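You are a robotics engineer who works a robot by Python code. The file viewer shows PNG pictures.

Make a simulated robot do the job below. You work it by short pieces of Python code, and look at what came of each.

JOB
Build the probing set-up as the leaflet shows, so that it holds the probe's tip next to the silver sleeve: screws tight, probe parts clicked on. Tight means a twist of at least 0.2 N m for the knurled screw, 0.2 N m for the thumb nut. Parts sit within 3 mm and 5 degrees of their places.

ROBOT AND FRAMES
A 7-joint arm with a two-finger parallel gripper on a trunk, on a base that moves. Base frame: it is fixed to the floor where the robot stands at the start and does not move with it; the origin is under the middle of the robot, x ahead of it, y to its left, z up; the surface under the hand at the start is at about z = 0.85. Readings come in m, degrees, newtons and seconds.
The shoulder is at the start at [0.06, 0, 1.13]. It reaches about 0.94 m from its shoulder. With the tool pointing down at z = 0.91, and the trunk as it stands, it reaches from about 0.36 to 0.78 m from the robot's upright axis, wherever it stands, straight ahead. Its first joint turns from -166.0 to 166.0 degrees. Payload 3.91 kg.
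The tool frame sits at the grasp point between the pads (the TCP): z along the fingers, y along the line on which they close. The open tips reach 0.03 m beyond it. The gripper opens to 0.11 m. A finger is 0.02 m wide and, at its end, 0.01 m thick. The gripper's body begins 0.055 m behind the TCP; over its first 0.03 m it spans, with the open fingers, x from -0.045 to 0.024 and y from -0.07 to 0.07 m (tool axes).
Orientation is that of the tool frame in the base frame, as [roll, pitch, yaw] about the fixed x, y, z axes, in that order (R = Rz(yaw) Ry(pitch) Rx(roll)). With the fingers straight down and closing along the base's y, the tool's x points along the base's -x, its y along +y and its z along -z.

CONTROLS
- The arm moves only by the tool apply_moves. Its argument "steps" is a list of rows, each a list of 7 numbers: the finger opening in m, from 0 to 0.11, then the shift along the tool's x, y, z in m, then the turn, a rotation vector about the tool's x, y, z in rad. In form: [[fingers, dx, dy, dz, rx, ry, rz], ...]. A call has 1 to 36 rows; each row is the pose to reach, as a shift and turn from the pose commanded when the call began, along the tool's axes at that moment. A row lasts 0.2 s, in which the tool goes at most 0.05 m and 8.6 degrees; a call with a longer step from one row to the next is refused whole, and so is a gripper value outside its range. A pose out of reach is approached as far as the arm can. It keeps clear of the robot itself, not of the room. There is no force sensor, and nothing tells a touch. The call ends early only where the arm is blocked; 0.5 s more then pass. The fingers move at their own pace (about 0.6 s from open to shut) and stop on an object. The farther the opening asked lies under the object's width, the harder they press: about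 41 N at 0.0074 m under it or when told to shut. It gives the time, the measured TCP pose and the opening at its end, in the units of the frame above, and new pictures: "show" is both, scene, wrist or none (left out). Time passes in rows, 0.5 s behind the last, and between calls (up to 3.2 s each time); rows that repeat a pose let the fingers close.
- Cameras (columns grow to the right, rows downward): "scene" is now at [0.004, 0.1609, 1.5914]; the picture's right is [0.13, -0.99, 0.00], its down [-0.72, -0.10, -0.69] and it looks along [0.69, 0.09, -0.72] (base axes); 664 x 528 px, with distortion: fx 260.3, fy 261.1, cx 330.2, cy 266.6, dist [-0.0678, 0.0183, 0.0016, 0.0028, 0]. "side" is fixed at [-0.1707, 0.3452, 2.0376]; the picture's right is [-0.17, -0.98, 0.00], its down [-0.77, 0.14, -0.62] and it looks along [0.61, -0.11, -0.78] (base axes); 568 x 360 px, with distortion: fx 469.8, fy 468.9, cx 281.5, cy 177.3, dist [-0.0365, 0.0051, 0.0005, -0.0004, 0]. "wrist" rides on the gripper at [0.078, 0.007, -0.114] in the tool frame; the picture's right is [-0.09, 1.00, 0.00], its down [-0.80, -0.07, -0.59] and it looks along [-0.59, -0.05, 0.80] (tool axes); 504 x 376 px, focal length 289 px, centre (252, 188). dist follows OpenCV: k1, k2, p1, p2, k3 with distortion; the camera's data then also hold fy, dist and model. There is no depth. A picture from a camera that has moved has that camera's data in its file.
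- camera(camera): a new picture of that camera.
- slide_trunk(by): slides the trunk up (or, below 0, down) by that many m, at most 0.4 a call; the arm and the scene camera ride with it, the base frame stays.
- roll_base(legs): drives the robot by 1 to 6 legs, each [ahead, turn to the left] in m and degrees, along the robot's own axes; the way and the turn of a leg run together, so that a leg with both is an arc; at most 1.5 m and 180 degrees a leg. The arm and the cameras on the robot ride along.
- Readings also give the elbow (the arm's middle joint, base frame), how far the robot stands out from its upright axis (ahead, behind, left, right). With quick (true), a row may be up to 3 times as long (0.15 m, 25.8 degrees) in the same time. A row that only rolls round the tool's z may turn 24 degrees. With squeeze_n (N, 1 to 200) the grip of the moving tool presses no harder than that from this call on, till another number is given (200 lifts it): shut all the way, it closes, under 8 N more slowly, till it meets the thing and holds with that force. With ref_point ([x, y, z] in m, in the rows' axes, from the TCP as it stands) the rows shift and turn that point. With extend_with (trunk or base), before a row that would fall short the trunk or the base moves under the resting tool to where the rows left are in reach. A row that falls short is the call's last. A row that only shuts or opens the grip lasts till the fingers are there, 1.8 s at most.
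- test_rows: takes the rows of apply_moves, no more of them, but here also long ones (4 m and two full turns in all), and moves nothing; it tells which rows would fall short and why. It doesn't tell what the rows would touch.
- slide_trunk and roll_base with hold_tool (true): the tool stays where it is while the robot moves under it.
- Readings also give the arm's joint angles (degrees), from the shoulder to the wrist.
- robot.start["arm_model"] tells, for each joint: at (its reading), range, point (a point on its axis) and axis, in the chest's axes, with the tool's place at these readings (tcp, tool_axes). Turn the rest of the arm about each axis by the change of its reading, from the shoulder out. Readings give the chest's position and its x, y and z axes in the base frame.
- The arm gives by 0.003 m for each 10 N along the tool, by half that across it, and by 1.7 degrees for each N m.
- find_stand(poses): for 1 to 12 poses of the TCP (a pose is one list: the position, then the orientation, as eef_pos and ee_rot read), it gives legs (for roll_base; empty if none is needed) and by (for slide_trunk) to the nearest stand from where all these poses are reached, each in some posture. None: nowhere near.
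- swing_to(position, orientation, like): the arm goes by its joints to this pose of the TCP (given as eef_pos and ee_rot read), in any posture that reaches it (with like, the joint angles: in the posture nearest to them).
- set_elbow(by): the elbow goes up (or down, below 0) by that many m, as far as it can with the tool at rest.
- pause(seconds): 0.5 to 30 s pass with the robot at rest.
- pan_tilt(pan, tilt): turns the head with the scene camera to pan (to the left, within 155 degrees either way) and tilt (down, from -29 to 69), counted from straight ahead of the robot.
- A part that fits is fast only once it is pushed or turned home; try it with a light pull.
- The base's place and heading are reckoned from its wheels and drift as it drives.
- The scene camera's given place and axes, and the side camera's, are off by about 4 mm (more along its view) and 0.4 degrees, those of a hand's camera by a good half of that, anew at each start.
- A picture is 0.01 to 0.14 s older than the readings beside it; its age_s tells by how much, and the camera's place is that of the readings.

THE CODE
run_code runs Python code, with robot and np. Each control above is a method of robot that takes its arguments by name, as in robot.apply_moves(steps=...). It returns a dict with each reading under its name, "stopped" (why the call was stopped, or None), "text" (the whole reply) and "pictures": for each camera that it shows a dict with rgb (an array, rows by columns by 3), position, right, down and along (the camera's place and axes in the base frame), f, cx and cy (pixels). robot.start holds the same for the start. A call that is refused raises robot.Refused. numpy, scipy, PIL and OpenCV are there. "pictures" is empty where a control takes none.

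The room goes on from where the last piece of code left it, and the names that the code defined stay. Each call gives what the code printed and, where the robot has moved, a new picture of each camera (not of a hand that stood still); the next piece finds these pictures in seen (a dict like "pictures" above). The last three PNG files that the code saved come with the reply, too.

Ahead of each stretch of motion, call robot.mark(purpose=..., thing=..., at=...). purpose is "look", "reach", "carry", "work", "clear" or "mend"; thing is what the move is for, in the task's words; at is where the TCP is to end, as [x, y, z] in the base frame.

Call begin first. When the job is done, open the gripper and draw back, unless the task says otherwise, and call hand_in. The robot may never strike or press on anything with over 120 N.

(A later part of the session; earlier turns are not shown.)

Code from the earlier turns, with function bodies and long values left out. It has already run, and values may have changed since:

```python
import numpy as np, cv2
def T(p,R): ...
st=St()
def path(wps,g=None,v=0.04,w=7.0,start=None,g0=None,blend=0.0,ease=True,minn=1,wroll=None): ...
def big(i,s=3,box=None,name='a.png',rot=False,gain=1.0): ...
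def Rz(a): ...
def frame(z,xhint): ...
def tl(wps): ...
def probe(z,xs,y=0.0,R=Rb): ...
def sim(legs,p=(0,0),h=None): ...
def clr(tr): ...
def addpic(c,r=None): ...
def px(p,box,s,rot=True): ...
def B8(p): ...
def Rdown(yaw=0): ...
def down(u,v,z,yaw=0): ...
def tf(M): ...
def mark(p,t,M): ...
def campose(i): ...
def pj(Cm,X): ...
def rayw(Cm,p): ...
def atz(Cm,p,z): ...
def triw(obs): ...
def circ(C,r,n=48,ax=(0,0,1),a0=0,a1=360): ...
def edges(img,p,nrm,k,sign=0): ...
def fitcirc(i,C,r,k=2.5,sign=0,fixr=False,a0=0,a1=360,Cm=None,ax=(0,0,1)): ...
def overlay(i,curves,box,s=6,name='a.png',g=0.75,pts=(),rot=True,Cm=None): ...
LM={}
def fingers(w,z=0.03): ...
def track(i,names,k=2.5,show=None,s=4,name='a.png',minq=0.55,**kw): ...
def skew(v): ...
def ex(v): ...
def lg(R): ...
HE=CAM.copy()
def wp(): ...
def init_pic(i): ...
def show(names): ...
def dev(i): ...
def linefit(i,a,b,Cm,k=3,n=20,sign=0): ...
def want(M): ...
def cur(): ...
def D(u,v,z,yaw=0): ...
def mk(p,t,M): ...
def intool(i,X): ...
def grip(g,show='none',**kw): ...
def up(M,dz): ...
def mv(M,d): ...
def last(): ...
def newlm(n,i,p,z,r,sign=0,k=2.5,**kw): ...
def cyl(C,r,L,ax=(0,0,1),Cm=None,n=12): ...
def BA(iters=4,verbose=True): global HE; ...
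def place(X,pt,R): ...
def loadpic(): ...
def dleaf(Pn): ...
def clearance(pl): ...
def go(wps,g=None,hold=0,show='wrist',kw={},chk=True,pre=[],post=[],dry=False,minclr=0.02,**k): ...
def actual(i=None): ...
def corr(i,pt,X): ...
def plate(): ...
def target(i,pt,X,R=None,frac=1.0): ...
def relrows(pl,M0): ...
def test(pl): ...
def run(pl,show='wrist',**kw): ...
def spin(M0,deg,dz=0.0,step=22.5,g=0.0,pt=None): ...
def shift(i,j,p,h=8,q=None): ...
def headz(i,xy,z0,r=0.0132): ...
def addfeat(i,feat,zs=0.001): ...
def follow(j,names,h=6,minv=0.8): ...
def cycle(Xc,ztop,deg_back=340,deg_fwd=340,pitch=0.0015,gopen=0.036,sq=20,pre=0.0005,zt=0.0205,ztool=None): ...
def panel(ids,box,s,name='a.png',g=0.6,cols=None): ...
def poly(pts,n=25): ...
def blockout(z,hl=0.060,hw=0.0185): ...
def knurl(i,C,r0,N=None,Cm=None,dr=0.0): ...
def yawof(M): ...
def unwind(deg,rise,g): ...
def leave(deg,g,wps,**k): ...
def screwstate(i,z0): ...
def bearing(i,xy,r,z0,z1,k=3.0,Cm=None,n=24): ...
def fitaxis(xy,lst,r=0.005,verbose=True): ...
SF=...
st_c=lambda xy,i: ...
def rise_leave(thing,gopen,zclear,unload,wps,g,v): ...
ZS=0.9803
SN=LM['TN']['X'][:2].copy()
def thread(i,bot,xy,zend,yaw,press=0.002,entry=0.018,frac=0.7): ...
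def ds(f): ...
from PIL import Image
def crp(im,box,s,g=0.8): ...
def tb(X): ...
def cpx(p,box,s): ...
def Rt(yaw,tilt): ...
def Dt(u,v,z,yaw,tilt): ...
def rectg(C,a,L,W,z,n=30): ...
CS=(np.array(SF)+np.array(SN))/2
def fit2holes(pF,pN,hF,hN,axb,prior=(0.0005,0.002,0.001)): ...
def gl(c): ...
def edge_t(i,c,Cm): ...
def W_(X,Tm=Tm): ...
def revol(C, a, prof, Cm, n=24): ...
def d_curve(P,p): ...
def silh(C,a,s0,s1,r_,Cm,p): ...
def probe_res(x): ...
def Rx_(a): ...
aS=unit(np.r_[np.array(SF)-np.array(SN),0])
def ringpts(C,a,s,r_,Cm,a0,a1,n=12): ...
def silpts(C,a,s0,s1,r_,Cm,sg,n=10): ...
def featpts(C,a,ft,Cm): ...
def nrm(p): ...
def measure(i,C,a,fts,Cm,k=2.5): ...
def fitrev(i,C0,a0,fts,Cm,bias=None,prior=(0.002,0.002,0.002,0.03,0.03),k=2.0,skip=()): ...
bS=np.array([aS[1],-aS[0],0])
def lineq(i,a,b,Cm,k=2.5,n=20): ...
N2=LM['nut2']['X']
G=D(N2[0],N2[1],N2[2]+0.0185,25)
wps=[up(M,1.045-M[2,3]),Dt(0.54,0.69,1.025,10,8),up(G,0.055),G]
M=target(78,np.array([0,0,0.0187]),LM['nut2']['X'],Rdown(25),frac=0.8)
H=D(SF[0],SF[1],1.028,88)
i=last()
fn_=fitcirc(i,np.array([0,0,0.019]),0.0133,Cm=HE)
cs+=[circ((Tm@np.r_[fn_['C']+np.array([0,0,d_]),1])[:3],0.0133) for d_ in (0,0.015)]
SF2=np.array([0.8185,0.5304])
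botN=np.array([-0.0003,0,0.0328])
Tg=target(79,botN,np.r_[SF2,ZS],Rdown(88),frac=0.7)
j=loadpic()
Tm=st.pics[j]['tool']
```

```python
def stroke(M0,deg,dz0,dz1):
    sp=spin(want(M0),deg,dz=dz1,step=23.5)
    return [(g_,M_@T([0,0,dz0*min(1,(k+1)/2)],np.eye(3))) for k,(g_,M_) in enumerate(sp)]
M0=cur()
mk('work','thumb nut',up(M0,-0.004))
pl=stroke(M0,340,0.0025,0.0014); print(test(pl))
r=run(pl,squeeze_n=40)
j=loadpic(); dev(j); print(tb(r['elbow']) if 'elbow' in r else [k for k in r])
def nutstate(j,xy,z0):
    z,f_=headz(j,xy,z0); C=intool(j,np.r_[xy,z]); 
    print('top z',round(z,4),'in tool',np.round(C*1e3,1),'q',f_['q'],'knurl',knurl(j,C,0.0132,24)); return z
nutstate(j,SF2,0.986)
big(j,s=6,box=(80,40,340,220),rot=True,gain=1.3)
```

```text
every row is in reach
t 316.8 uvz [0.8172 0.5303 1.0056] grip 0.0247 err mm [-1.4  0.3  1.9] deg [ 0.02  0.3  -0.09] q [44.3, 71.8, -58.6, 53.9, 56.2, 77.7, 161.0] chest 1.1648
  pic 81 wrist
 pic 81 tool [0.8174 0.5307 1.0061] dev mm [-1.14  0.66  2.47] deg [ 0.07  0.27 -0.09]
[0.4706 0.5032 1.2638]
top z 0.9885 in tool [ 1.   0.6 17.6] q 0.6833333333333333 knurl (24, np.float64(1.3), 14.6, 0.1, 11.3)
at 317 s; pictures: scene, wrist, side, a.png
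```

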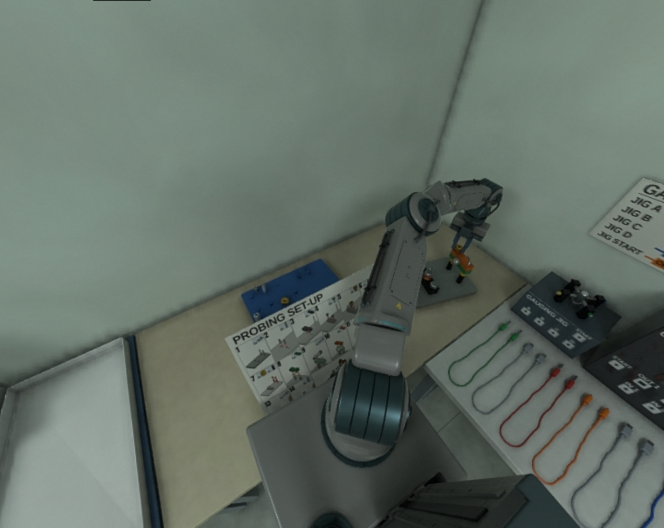

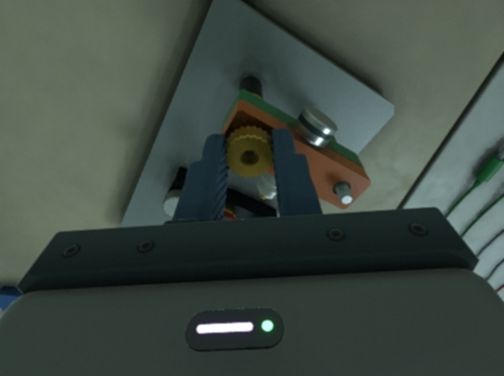

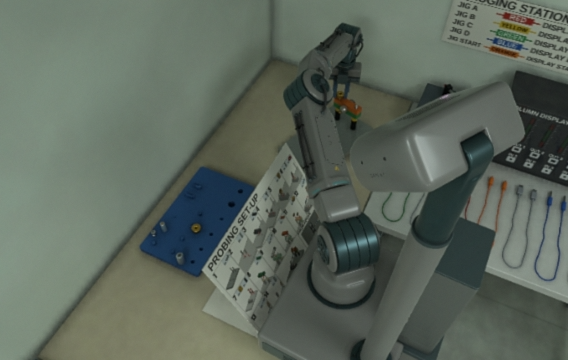

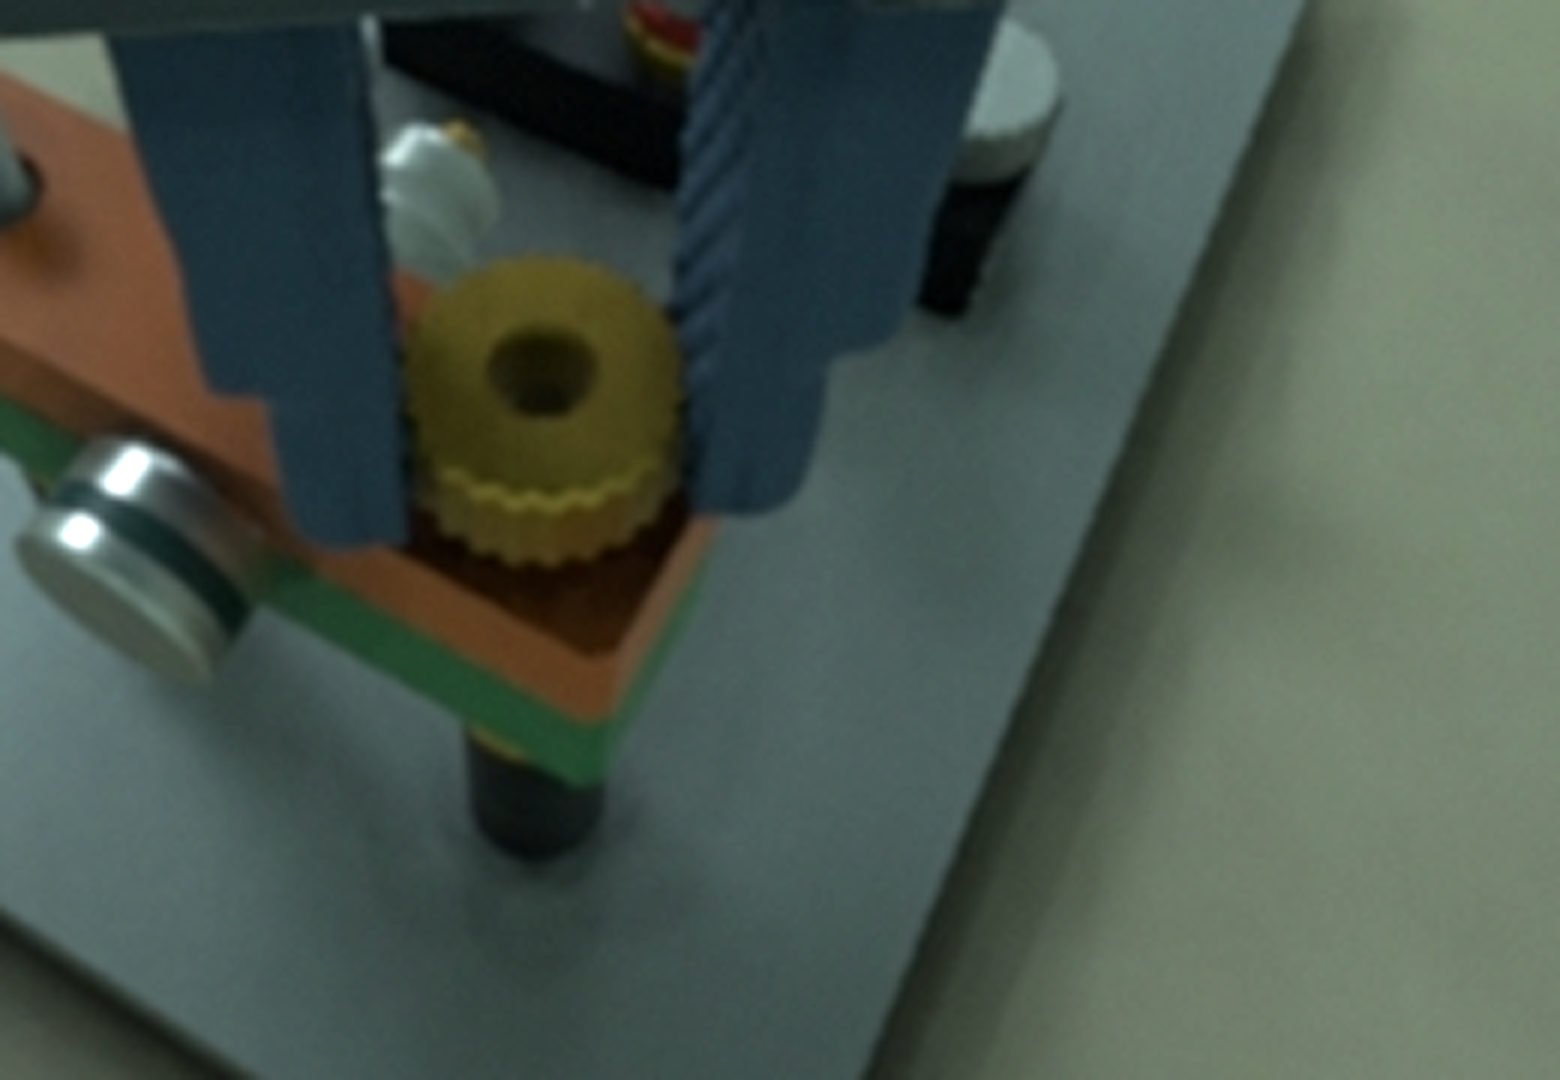

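```python
Xc=np.array([0.8180,0.5304])
def ns(j):
    f_=fitcirc(j,np.array([0,0,0.019]),0.0045,Cm=HE,sign=1,k=3)
    o,d=rayw(HE,f_['p']); t=(0-o[0])/d[0]; zt=(o+t*d)[2]
    Tm=st.pics[j]['tool']; 
    print('  nut top in tool',round(zt*1e3,1),'world',round(Tm[2,3]-zt,4),'knurl',knurl(j,np.array([0,0,zt]),0.0132,24)); return Tm[2,3]-zt
zt_=ns(80); zt_=ns(81)
mk('work','thumb nut',D(Xc[0],Xc[1],1.003,108))
j=cycle(Xc,0.9868,340,340,0.0015,0.036,40,0.0005,0.019,1.0055); dev(j); z1=ns(j)
j=cycle(Xc,0.9854,340,340,0.0015,0.036,40,0.0005,0.019,cur()[2,3]+0.0005); dev(j); z2=ns(j)
big(j,s=6,box=(80,40,340,220),rot=True,gain=1.3)
```

```text
nut top in tool 18.1 world 0.9896 knurl (24, np.float64(2.2), 1.4, 1.2, 1.8)
  nut top in tool 18.2 world 0.988 knurl (26, np.float64(0.6), 14.3, 15.0, 11.7)
t 325.1 uvz [0.8179 0.53   1.0038] grip 0.0258 err mm [-0.1 -0.4 -0.1] deg [ 0.02 -0.02 -0.09] q [44.0, 71.7, -58.9, 54.3, 56.2, 77.5, 161.1] chest 1.1631
  pic 82 wrist
 pic 82 tool [0.8179 0.5307 1.004 ] dev mm [-0.07  0.32  0.08] deg [ 0.04 -0.02 -0.16]
  nut top in tool 16.1 world 0.9878 knurl (24, np.float64(1.3), 9.6, 9.3, 11.1)
t 333.4 uvz [0.8178 0.5305 1.0027] grip 0.025 err mm [-0.2  0.1  0.2] deg [ 0.05 -0.11 -0.19] q [44.0, 71.5, -58.5, 54.4, 55.9, 77.1, 161.1] chest 1.1629
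  pic 83 wrist
 pic 83 tool [0.8186 0.5304 1.0025] dev mm [ 0.6  -0.04 -0.01] deg [ 0.1  -0.13 -0.17]
  nut top in tool 15.5 world 0.987 knurl (22, np.float64(1.0), 0.6, 0.2, 1.7)
at 333 s; pictures: scene, wrist, side, a.png
```

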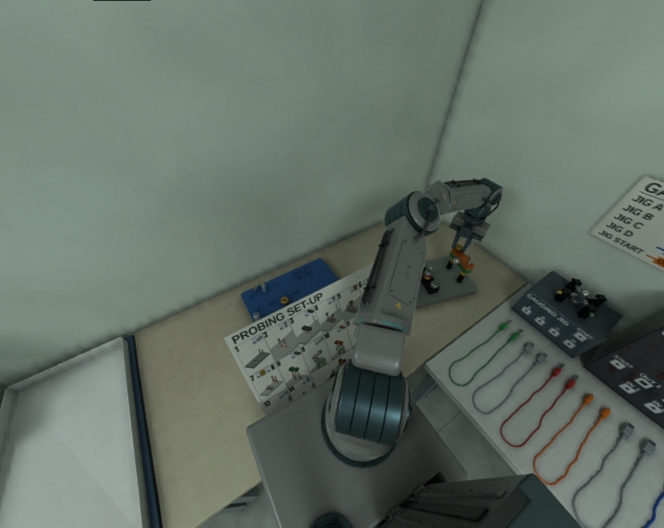

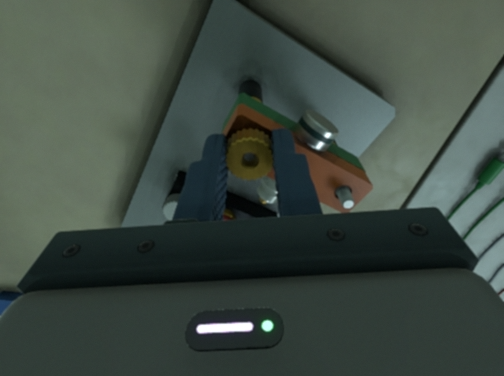

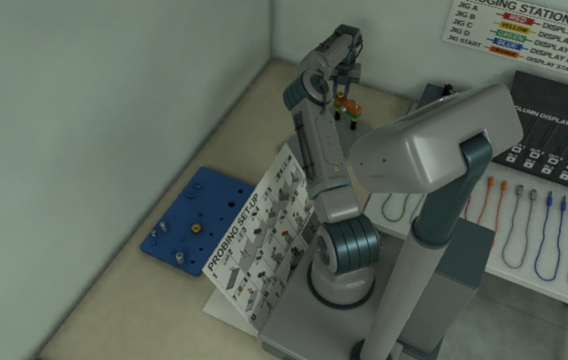

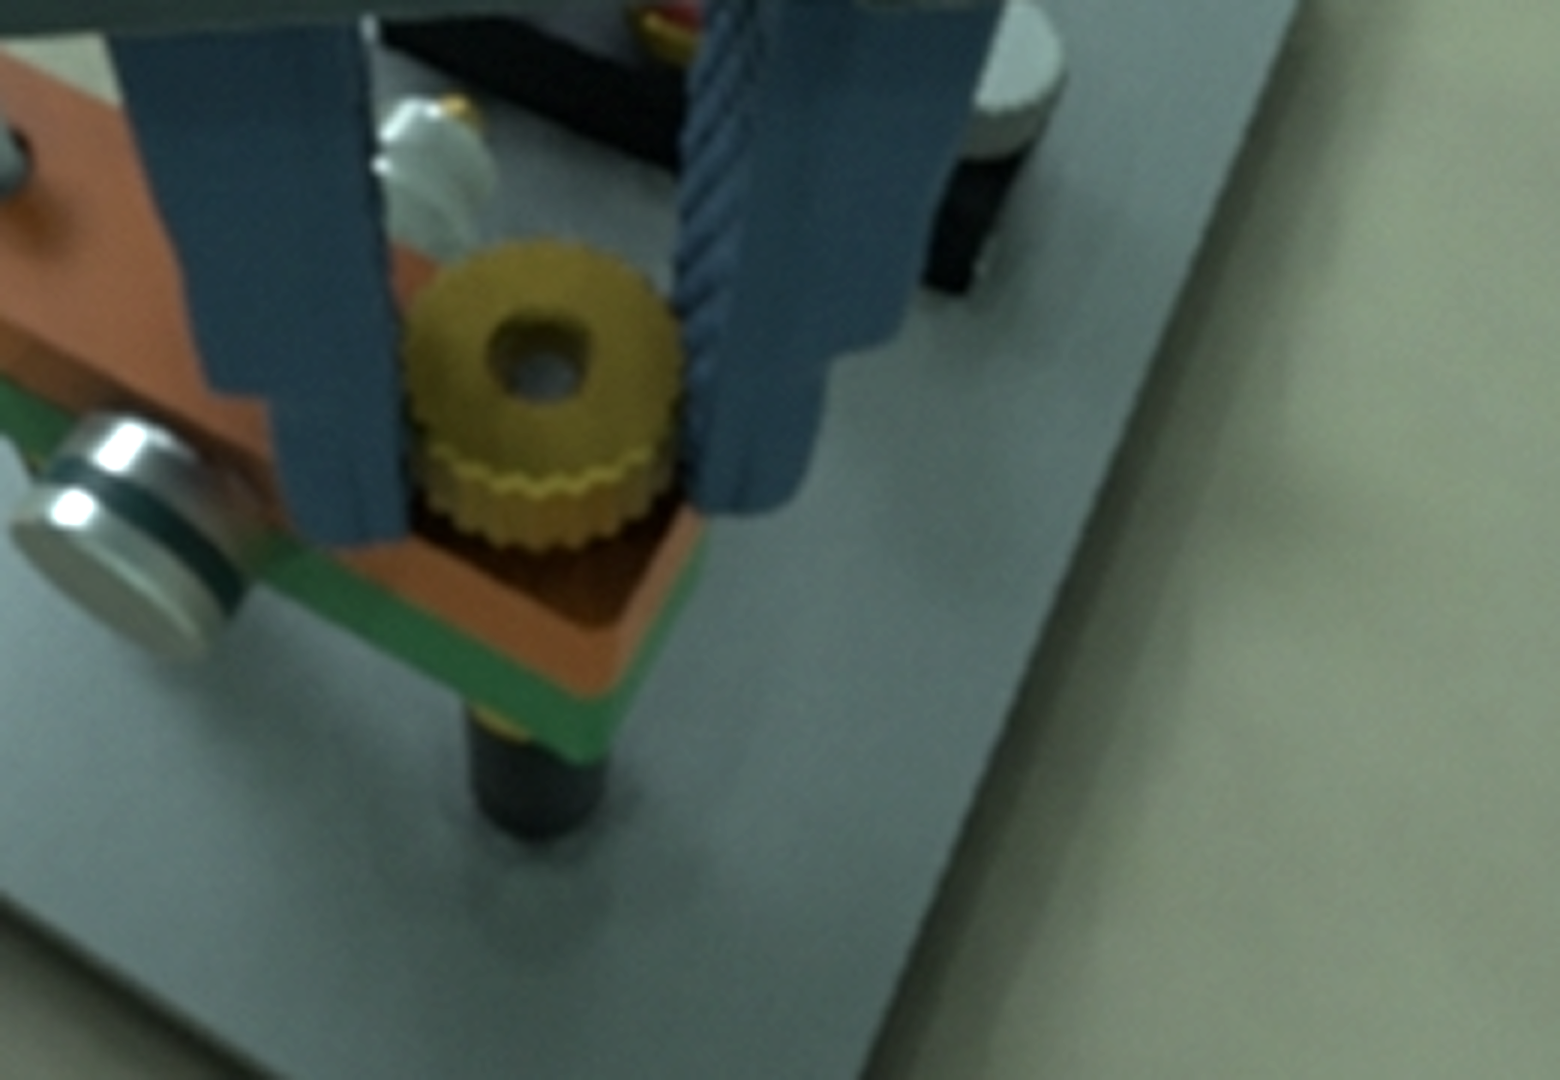

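```python
Xc=np.array([0.8178,0.5304])
j=cycle(Xc,0.9847,340,340,0.00125,0.036,40,0.0004,0.019,cur()[2,3]); dev(j); z2=ns(j)
ims=[]
for k in (81,82,83,j):
    big(k,s=8,box=(205,100,295,195),rot=True,gain=1.4,name='t.png'); ims.append(np.array(Image.open('t.png')))
Image.fromarray(np.vstack([np.hstack(ims[:2]),np.hstack(ims[2:])])).save('a.png')
```

```text
t 341.5 uvz [0.8174 0.5303 1.0028] grip 0.0258 err mm [-0.4 -0.1  0.7] deg [ 0.15  0.23 -0.19] q [43.9, 72.3, -59.4, 54.3, 57.1, 77.6, 160.8] chest 1.1675
  pic 84 wrist
 pic 84 tool [0.8178 0.5307 1.003 ] dev mm [0.02 0.35 0.85] deg [ 0.14  0.23 -0.18]
  nut top in tool 18.6 world 0.9844 knurl (23, np.float64(1.3), 0.2, 0.6, 10.6)
at 341 s; pictures: scene, wrist, side, t.png, a.png
```

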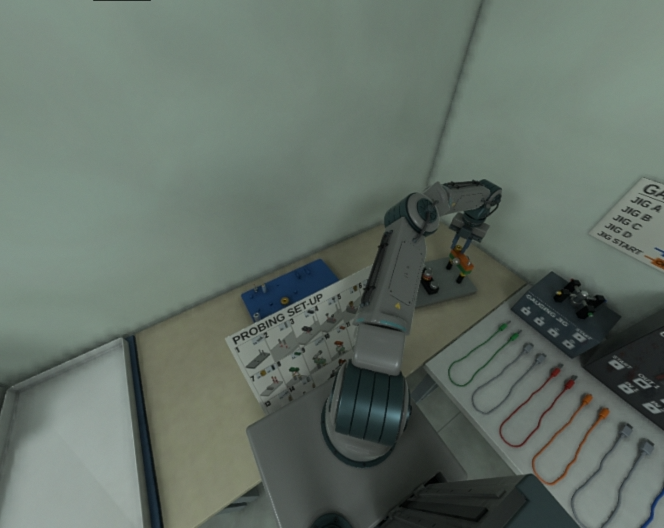

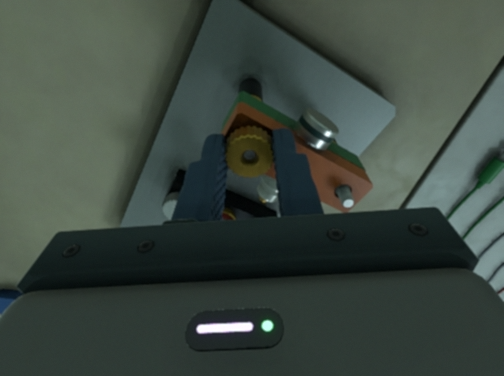

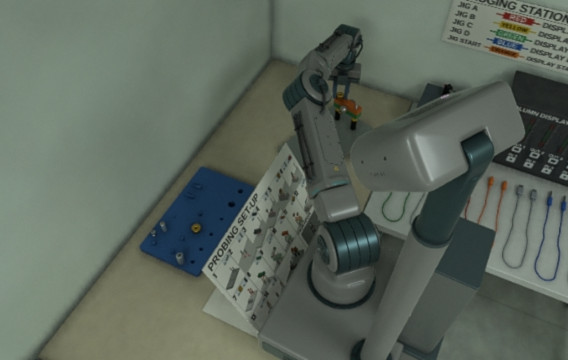

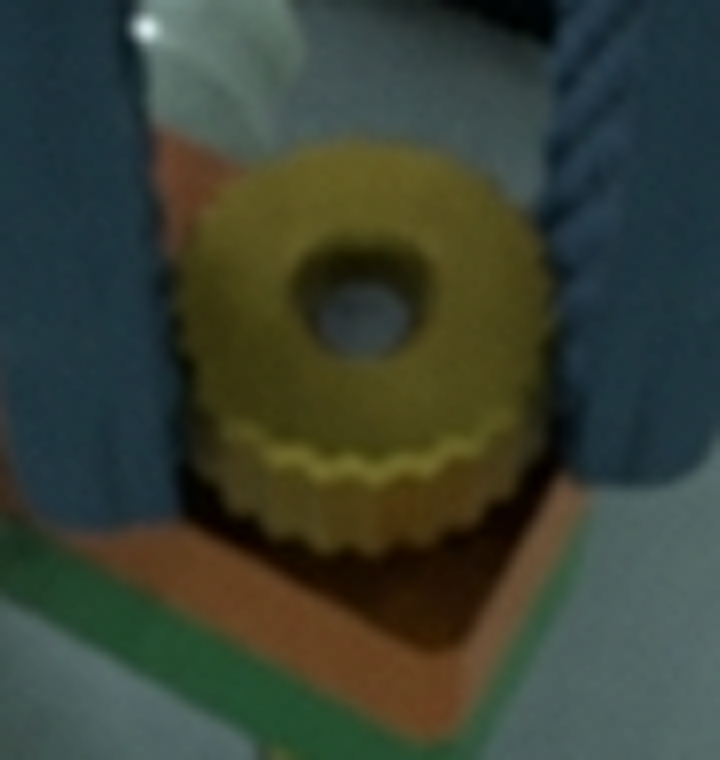

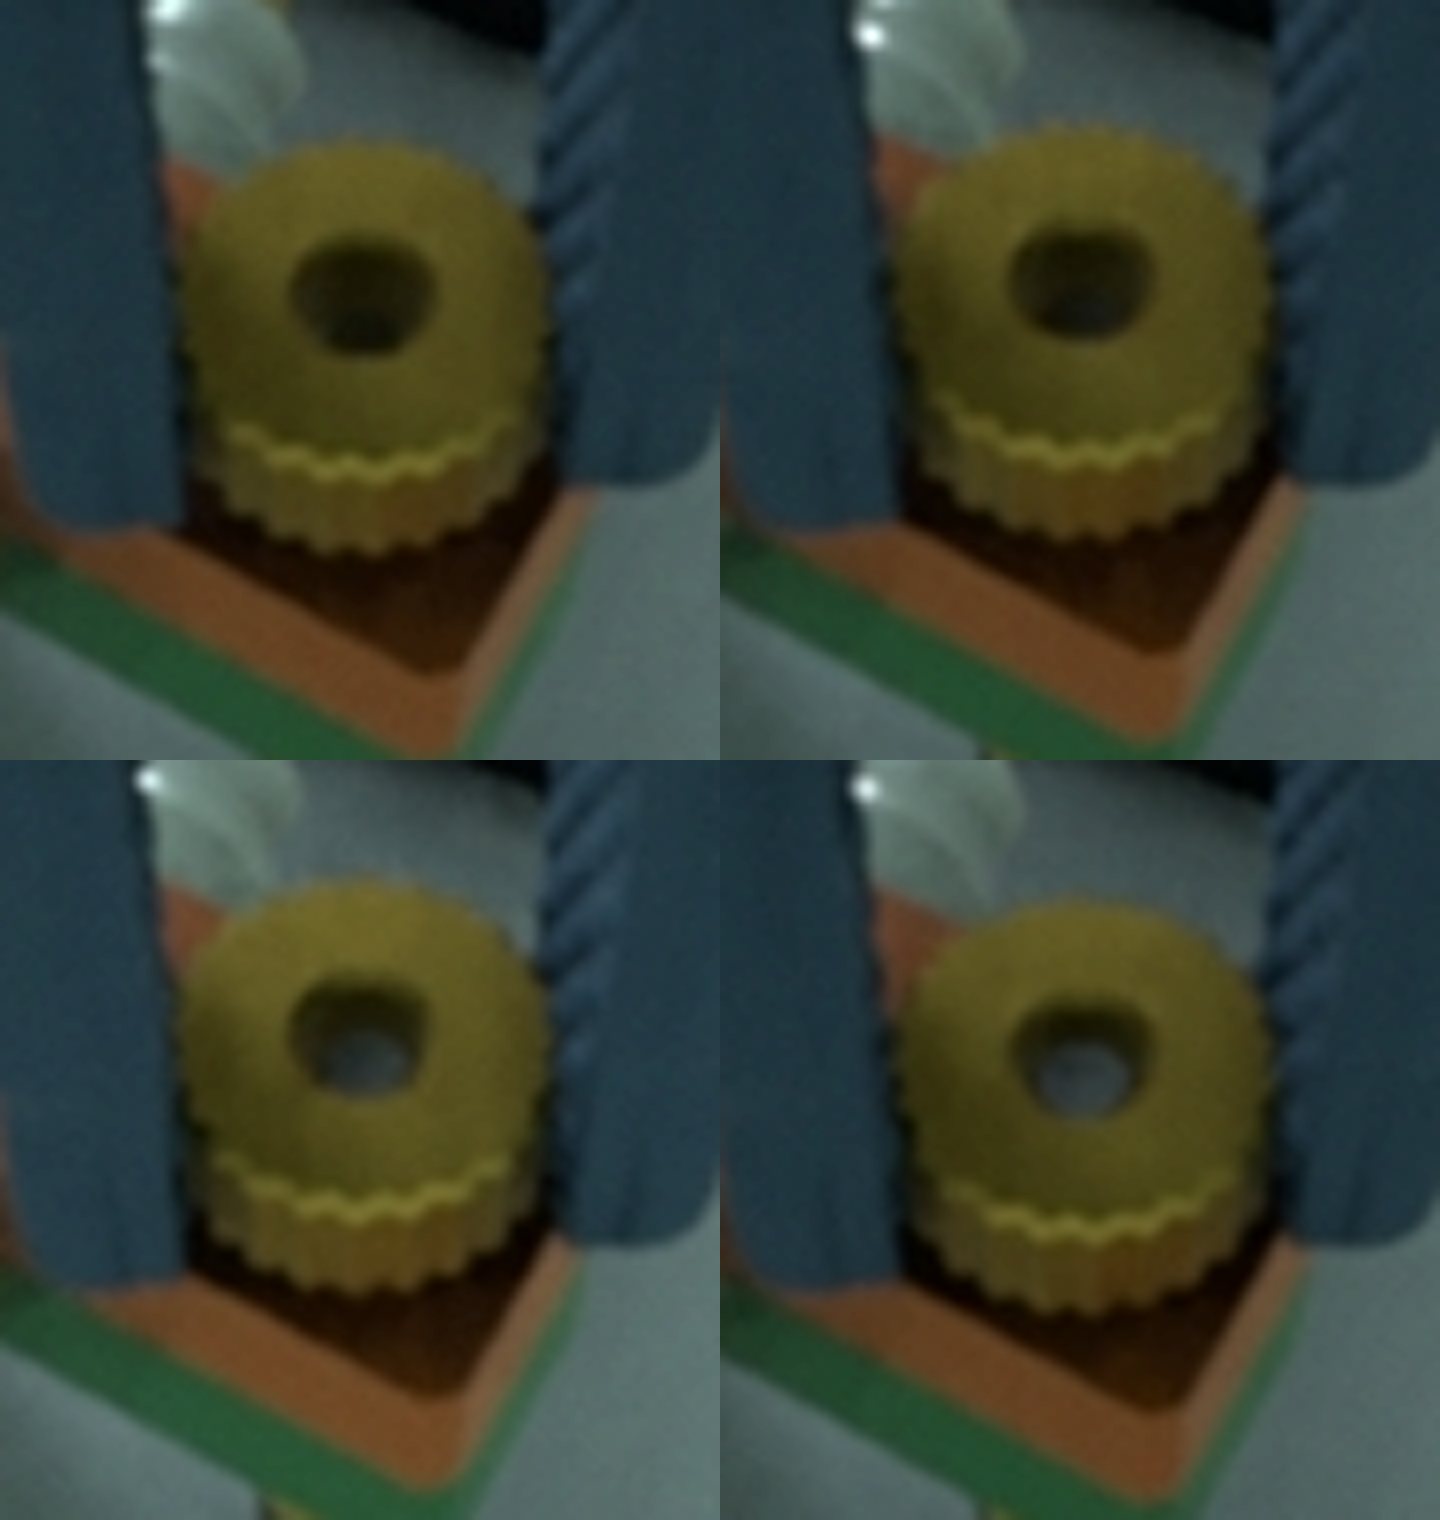

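```python
bx=(205,100,295,195)
for k,(pb,pc,pt_) in {81:((372,558),(438,678),(364,296)),83:((362,538),(436,641),(361,276)),84:((368,553),(438,651),(364,297))}.items():
    Cm=campose(k); Tm=st.pics[k]['tool']; ex_=Tm[:3,0]
    # local frame: use clamp corner to fix lateral offset
    cor=np.r_[SF2+0.0142*aS[:2]+0.0132*bS[:2],0.968]
    off=atz(Cm,px(pc,bx,8),0.968)-cor; ax_=np.r_[SF2,0]+np.r_[off[:2],0]
    def zat(p,rad):
        o,d=rayw(Cm,px(p,bx,8)); e=np.r_[ex_[:2],0]; t=(rad-(o-ax_)@e)/(d@e); return (o+t*d)[2]
    print(k,np.round(off*1e3,1),'bottom',round(zat(pb,0.0132),4),'top',round(zat(pt_,0),4))
```

```text
81 [-0.7 -0.1  0. ] bottom 0.9757 top 0.988
83 [-0.4 -1.   0. ] bottom 0.9729 top 0.9851
84 [-0.9 -0.3  0. ] bottom 0.972 top 0.9837
at 341 s; pictures: none, as the robot has not moved
```

```python
j=cycle(Xc,0.9837,340,340,0.00125,0.036,40,0.0003,0.020,cur()[2,3]+0.0005); dev(j); z2=ns(j)
yl=np.degrees(lg(actual(j)[:3,:3]@cur()[:3,:3].T))[2] if False else None
ja=j
Tm=st.pics[j]['tool']; lag=np.degrees(lg(Tm[:3,:3]@cur()[:3,:3].T))[2]; print('lag',lag)
if lag<0.35:
    j=cycle(Xc,0.9825,340,340,0.00125,0.036,40,0.0003,0.0205,cur()[2,3]+0.0005); dev(j); z2=ns(j)
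ims=[]
for k in (ja,j):
    big(k,s=8,box=(205,100,295,195),rot=True,gain=1.4,name='a.png'); ims.append(np.array(Image.open('a.png')))
Image.fromarray(np.hstack(ims)).save('a.png')
```

```text
t 349.6 uvz [0.8188 0.53   1.0023] grip 0.0258 err mm [ 1.  -0.4  0.1] deg [0.3  0.07 0.71] q [43.6, 72.5, -60.1, 54.6, 57.9, 77.6, 159.6] chest 1.1675
  pic 85 wrist
 pic 85 tool [0.8187 0.5308 1.0026] dev mm [0.91 0.42 0.37] deg [0.33 0.04 0.64]
  nut top in tool 17.1 world 0.9855 knurl (24, np.float64(1.6), 12.5, 12.6, 11.8)
lag 0.6425575987353214
at 350 s; pictures: scene, wrist, side, a.png
```

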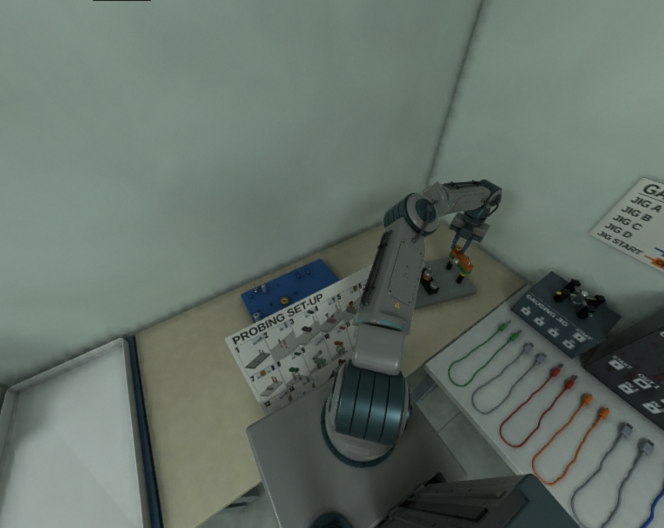

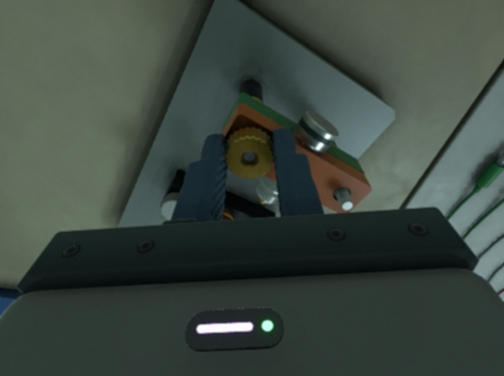

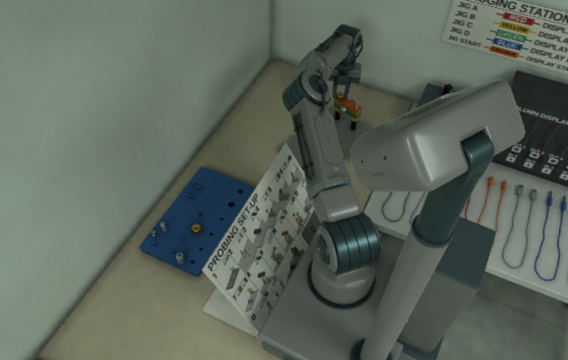

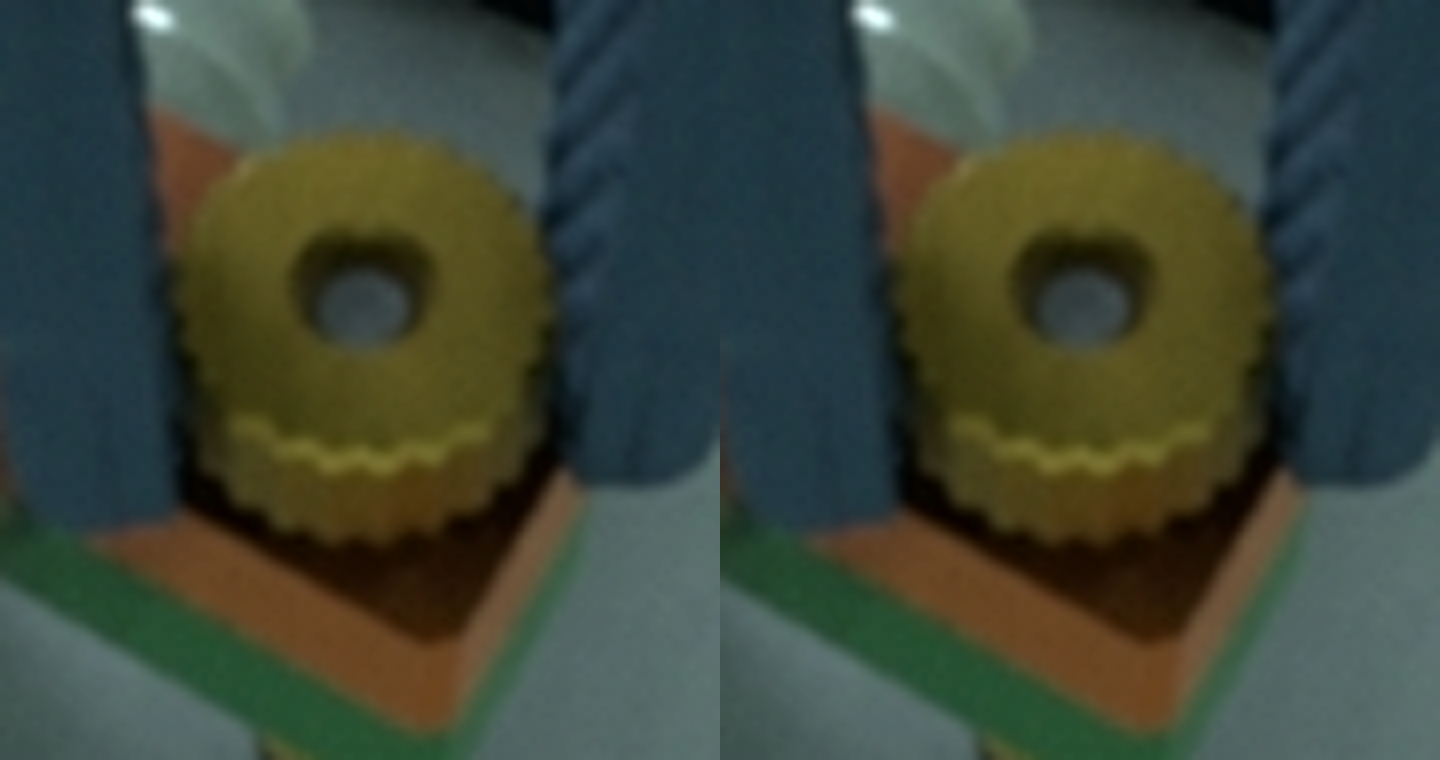

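```python
N1=LM['nut1']['X']; print(N1)
G=D(N1[0],N1[1],N1[2]+0.0187,-15)
M=cur(); Mo=M@T([0,0,-0.0003],Rz(-0.7))
mk('clear','thumb nut',up(M,0.04))
r=go([],pre=[(0.038,Mo)],show='none',kw=dict(squeeze_n=200))
wps=[D(M[0,3],M[1,3],1.04,-232),D(0.66,0.64,1.04,-165),D(0.48,0.72,1.02,-100),D(N1[0],N1[1],0.955,-15),G]
mk('reach','thumb nut',G)
r=go(wps,g=0.038,v=[0.02,0.045,0.045,0.045,0.016],w=8.4,blend=1.5)
i=last(); print(i)
track(i,['nut1','t1','t2','t3','t4','ext'],show=(100,0,504,230),s=3)
BA(); dev(i); show(['nut1']); print(intool(i,LM['nut1']['X']))
```

```text
[0.2064 0.7223 0.8794]
1 rows, clearance (0.317, 0.295)
t 350.1 uvz [0.8189 0.5302 1.0019] grip 0.0378 err mm [ 1.  -0.2 -0.6] deg [0.3  0.08 0.01] q [43.7, 72.5, -60.0, 54.5, 57.9, 77.6, 159.7] chest 1.1675
34 rows, clearance (0.071, 0.096)
t 357.2 uvz [0.2057 0.7221 0.8988] grip 0.0378 err mm [-0.6 -0.2  0.7] deg [ 0.19 -0.05  0.09] q [-7.9, 43.6, -10.6, 115.6, 19.4, 22.3, -4.7] chest 1.163
  pic 86 wrist
86
nut1 d [-0.75 -0.55] r 13.38 q 0.78 
t1 none
t2 d [-0.82 -0.44] r 5.6 q 1.0 
t3 d [-0.41 -0.45] r 5.55 q 0.95 
t4 d [-0.3  -0.56] r 5.49 q 0.98 
ext d [-0.09  2.3 ] r 6.04 q 0.57 
BA rms 0.18 worst [(0.7, 'ext', 44), (0.7, 'ext', 7), (0.6, 'B3', 33), (0.5, 'S1', 68)] HE mm [ 1.33  1.16 -1.53] deg [0.06 0.03 0.03] sd [0.22 0.18 0.36]
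 pic 86 tool [0.2056 0.7227 0.8982] dev mm [-0.71  0.35  0.02] deg [ 0.1  -0.08  0.05]
  nut1 [0.2063 0.7223 0.8795] sd [0.1 0.2 0.4] r 13.2 [6, 7, 8, 32, 41, 44, 45, 51, 55, 58, 86]
[ 0.0003 -0.0008  0.0187]
at 357 s; pictures: scene, wrist, side, a.png
```

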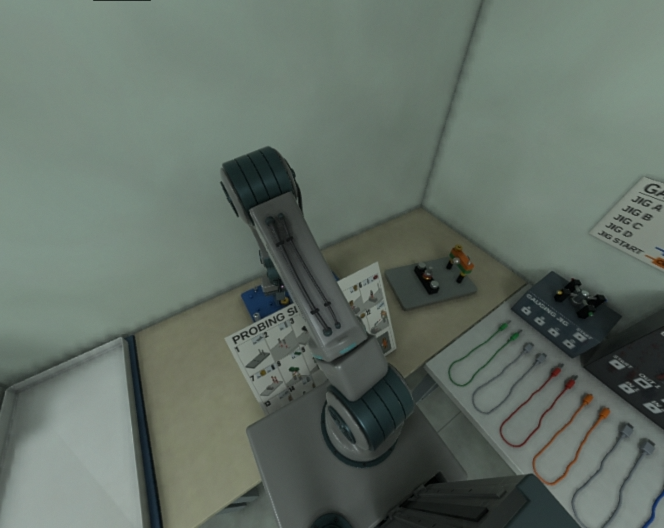

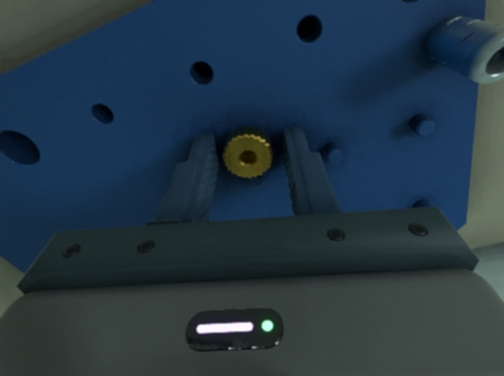

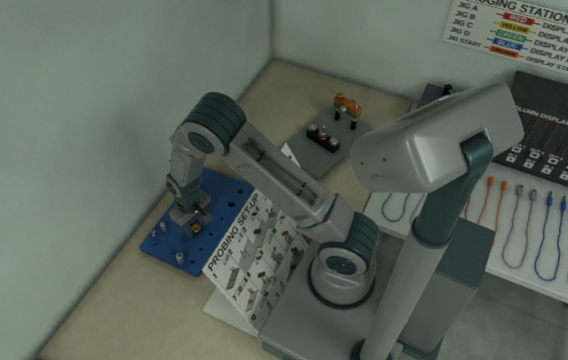

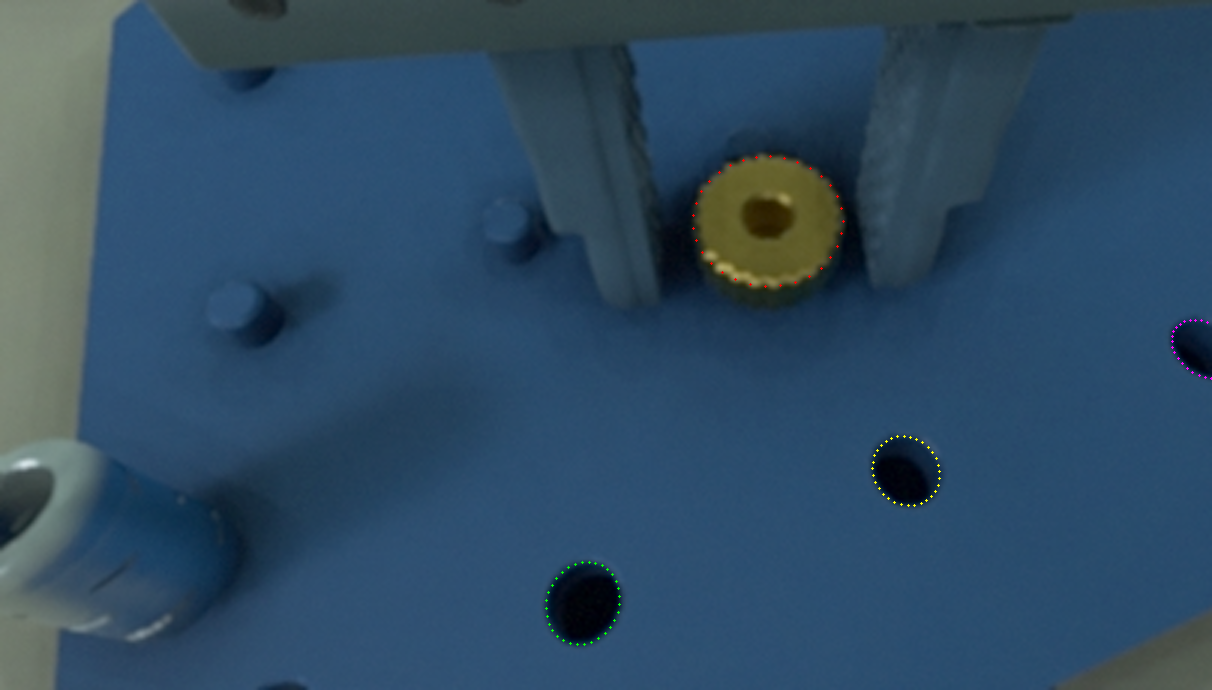

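```python
LM['ext']['obs'].pop(86,None); LM['ext'].get('robs',{}).pop(86,None); BA()
M=target(86,np.array([0,0,0.0187]),LM['nut1']['X'],Rdown(-15),frac=0.8)
H=D(SN[0],SN[1],1.028,78)
mk('carry','thumb nut',up(H,-0.02))
r=go([],pre=[(0.031,M),(0.0,M)],show='none')
r=go([up(M,0.045),D(0.50,0.72,1.02,20),D(0.73,0.53,1.05,68),H],v=[0.022,0.045,0.045,0.03],w=8.3,blend=1.5)
i=last(); print(i)
dev(i)
fn_=fitcirc(i,np.array([0,0,0.019]),0.0133,Cm=HE); print(fn_); print(fitcirc(i,np.array([0,0,0.019]),0.0045,Cm=HE,sign=1))
Tm=st.pics[i]['tool']
print(fitcirc(i,np.r_[SF2,0.983],0.0133))
cs=[rectg(CS,aS,0.1,0.028,0.968),circ(np.r_[SF2,0.983],0.0133),circ(np.r_[SF2,ZS],0.003),circ(np.r_[SN,0.968],0.0052),circ(np.r_[SN,ZS],0.0035)]
overlay(i,cs,(80,20,340,210),s=6)
```

```text
BA rms 0.15 worst [(0.6, 'B3', 33), (0.5, 'S1', 68), (0.5, 'pin1', 8), (0.4, 'blk2', 6)] HE mm [ 1.34  1.16 -1.52] deg [0.06 0.02 0.04] sd [0.22 0.18 0.36]
2 rows, clearance (0.096, 0.116)
t 358.1 uvz [0.2058 0.7228 0.8992] grip 0.0261 err mm [-1.2  0.7  1.4] deg [0.04 0.07 0.02] q [-7.6, 43.7, -10.5, 115.5, 19.4, 22.5, -4.8] chest 1.163
21 rows, clearance (0.066, 0.116)
t 362.9 uvz [0.7994 0.4628 1.0278] grip 0.0261 err mm [ 1.4 -0.7 -0.2] deg [-0.04  0.31  0.09] q [74.6, 51.3, 6.4, 68.7, -5.7, 60.6, -147.6] chest 1.164
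  pic 87 wrist
87
 pic 87 tool [0.7987 0.4631 1.0277] dev mm [ 0.65 -0.45 -0.26] deg [0.   0.14 0.03]
{'p': array([249.6574, 157.4938]), 'r': np.float64(0.013369965243538664), 'C': array([-0.0003,  0.0003,  0.0188]), 'rms': 0.48222010568743107, 'q': 0.55}
{'p': array([249.876 , 158.1141]), 'r': np.float64(0.004592519244516761), 'C': array([-0.0005,  0.0004,  0.0186]), 'rms': 0.41906093954342155, 'q': 0.65}
{'p': array([133.6077, 137.8759]), 'r': np.float64(0.013168750782380303), 'C': array([0.818 , 0.531 , 0.9835]), 'rms': 0.2948946626747809, 'q': 0.9}
at 363 s; pictures: scene, wrist, side, a.png
```

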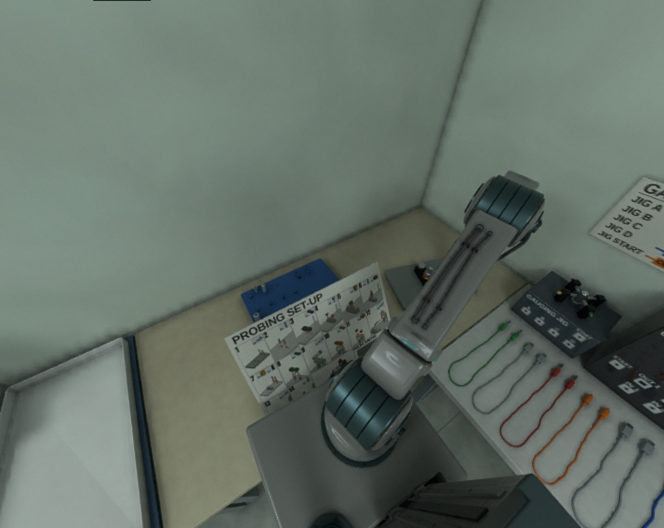

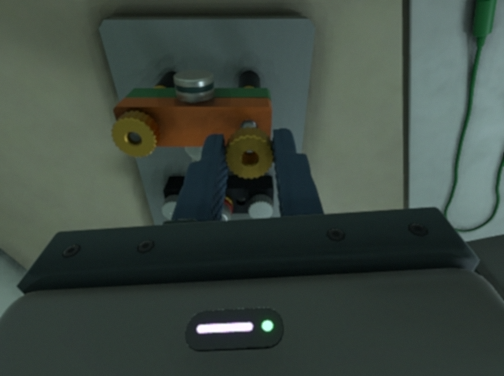

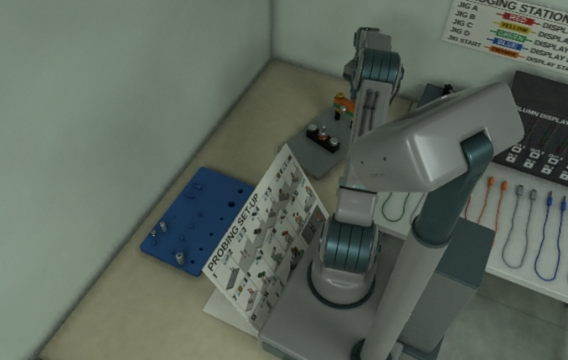

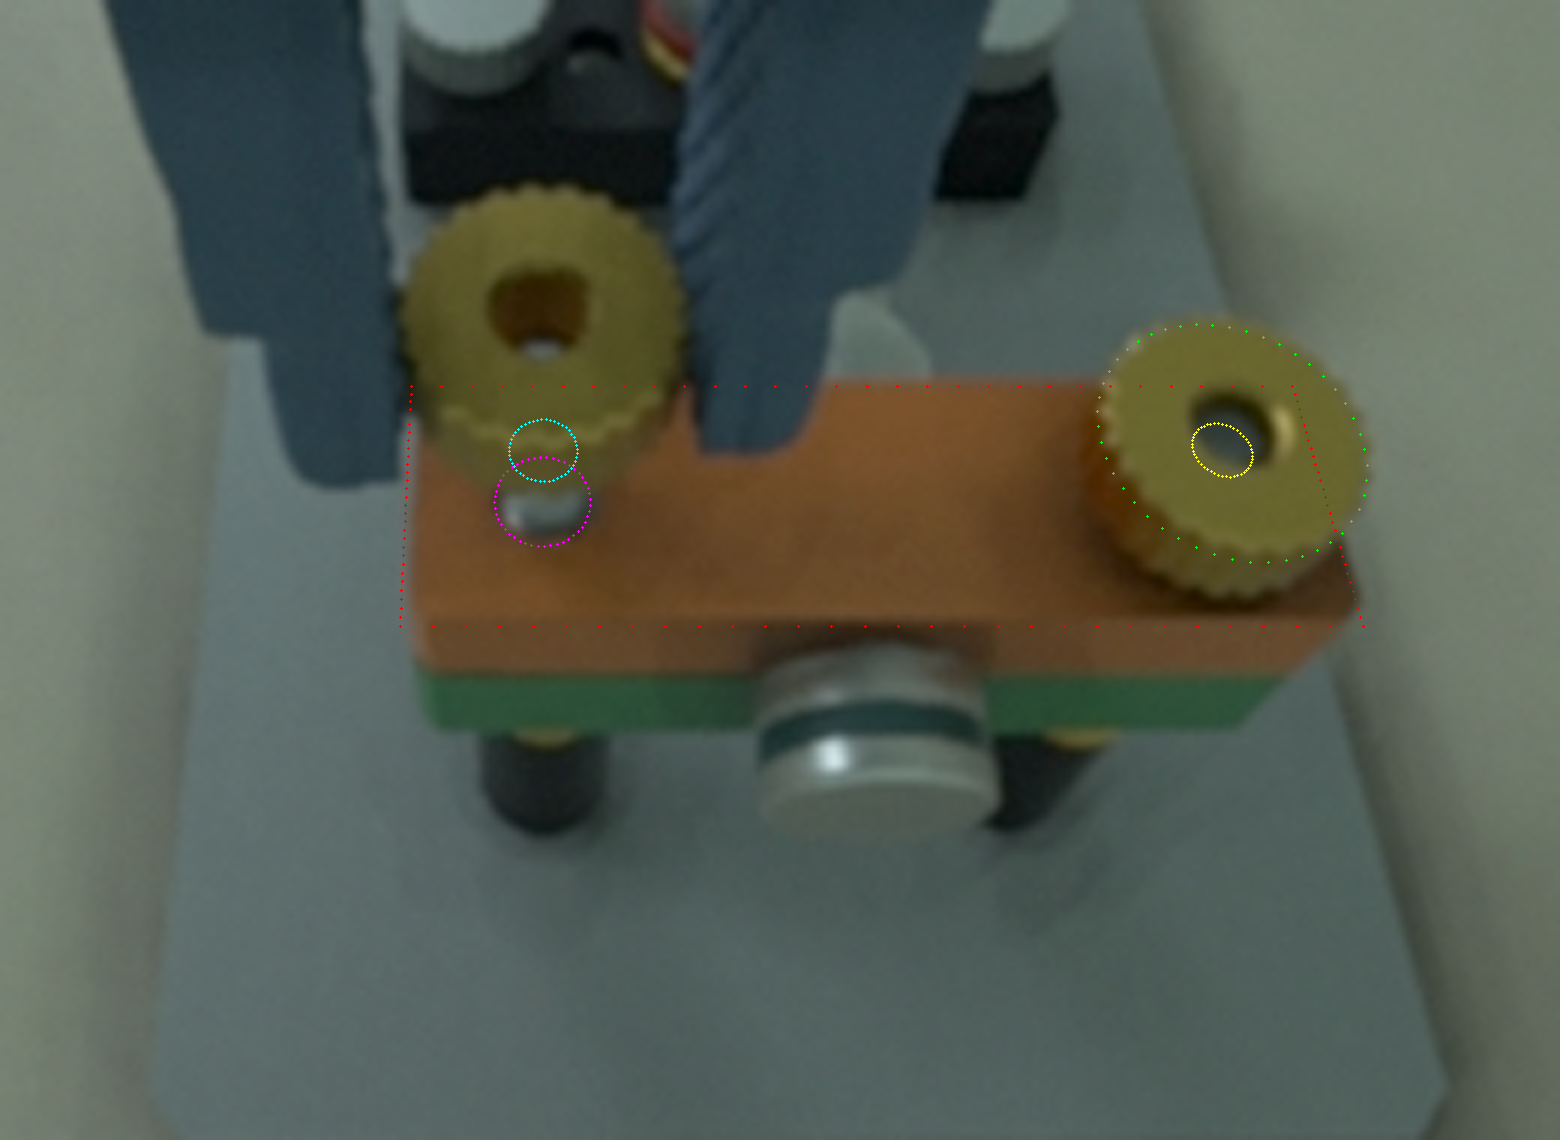

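```python
SN2=np.array(SN)+np.array([-0.0005,0.0001])
botN=np.array([-0.0002,0.0002,0.0328])
Tg=target(87,botN,np.r_[SN2,ZS],Rdown(92),frac=0.7)
pl=path([want(up(Tg,0.004)),want(up(Tg,-0.007))],v=[0.006,0.003])
pl2=stroke(up(Tg,-0.007),360,0.0005,0.00125); print(test(pl+pl2))
r=go([up(Tg,0.004),up(Tg,-0.007)],v=[0.006,0.003],kw=dict(squeeze_n=40))
j=loadpic(); dev(j); ns(j)
e=st.pics[j]['tool'][2,3]; print(e)
if e<1.0092:
    mk('work','thumb nut',up(Tg,-0.009))
    r=run(stroke(cur(),360,0.0005,0.00125),squeeze_n=40)
    j=loadpic(); dev(j); ns(j); print(tb(r['elbow']))
big(j,s=6,box=(120,60,380,220),rot=True,gain=1.3)
```

```text
every row is in reach
8 rows, clearance (0.313, 0.36)
t 364.7 uvz [0.7976 0.4632 1.007 ] grip 0.0261 err mm [ 0.4 -0.9  0.7] deg [-0.19 -0.01  0.01] q [75.9, 52.9, 9.3, 69.5, -8.9, 58.3, -159.3] chest 1.164
  pic 88 wrist
 pic 88 tool [0.7983 0.4635 1.0076] dev mm [ 0.97 -0.69  1.28] deg [-0.15 -0.01 -0.03]
  nut top in tool 17.8 world 0.9898 knurl (23, np.float64(1.2), 0.2, 0.5, 8.9)
1.0075630125772062
t 368.7 uvz [0.7981 0.4633 1.0057] grip 0.0261 err mm [ 0.8 -0.9  1.2] deg [-0.2   0.19 -0.39] q [42.3, 67.2, -60.3, 69.4, 56.6, 73.0, 166.1] chest 1.1623
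  pic 89 wrist
 pic 89 tool [0.7977 0.4635 1.0056] dev mm [ 0.36 -0.7   1.03] deg [-0.14  0.12 -0.47]
  nut top in tool 18.8 world 0.9868 knurl (23, np.float64(0.7), 3.3, 1.3, 7.9)
[0.4571 0.5056 1.2934]
at 369 s; pictures: scene, wrist, side, a.png
```

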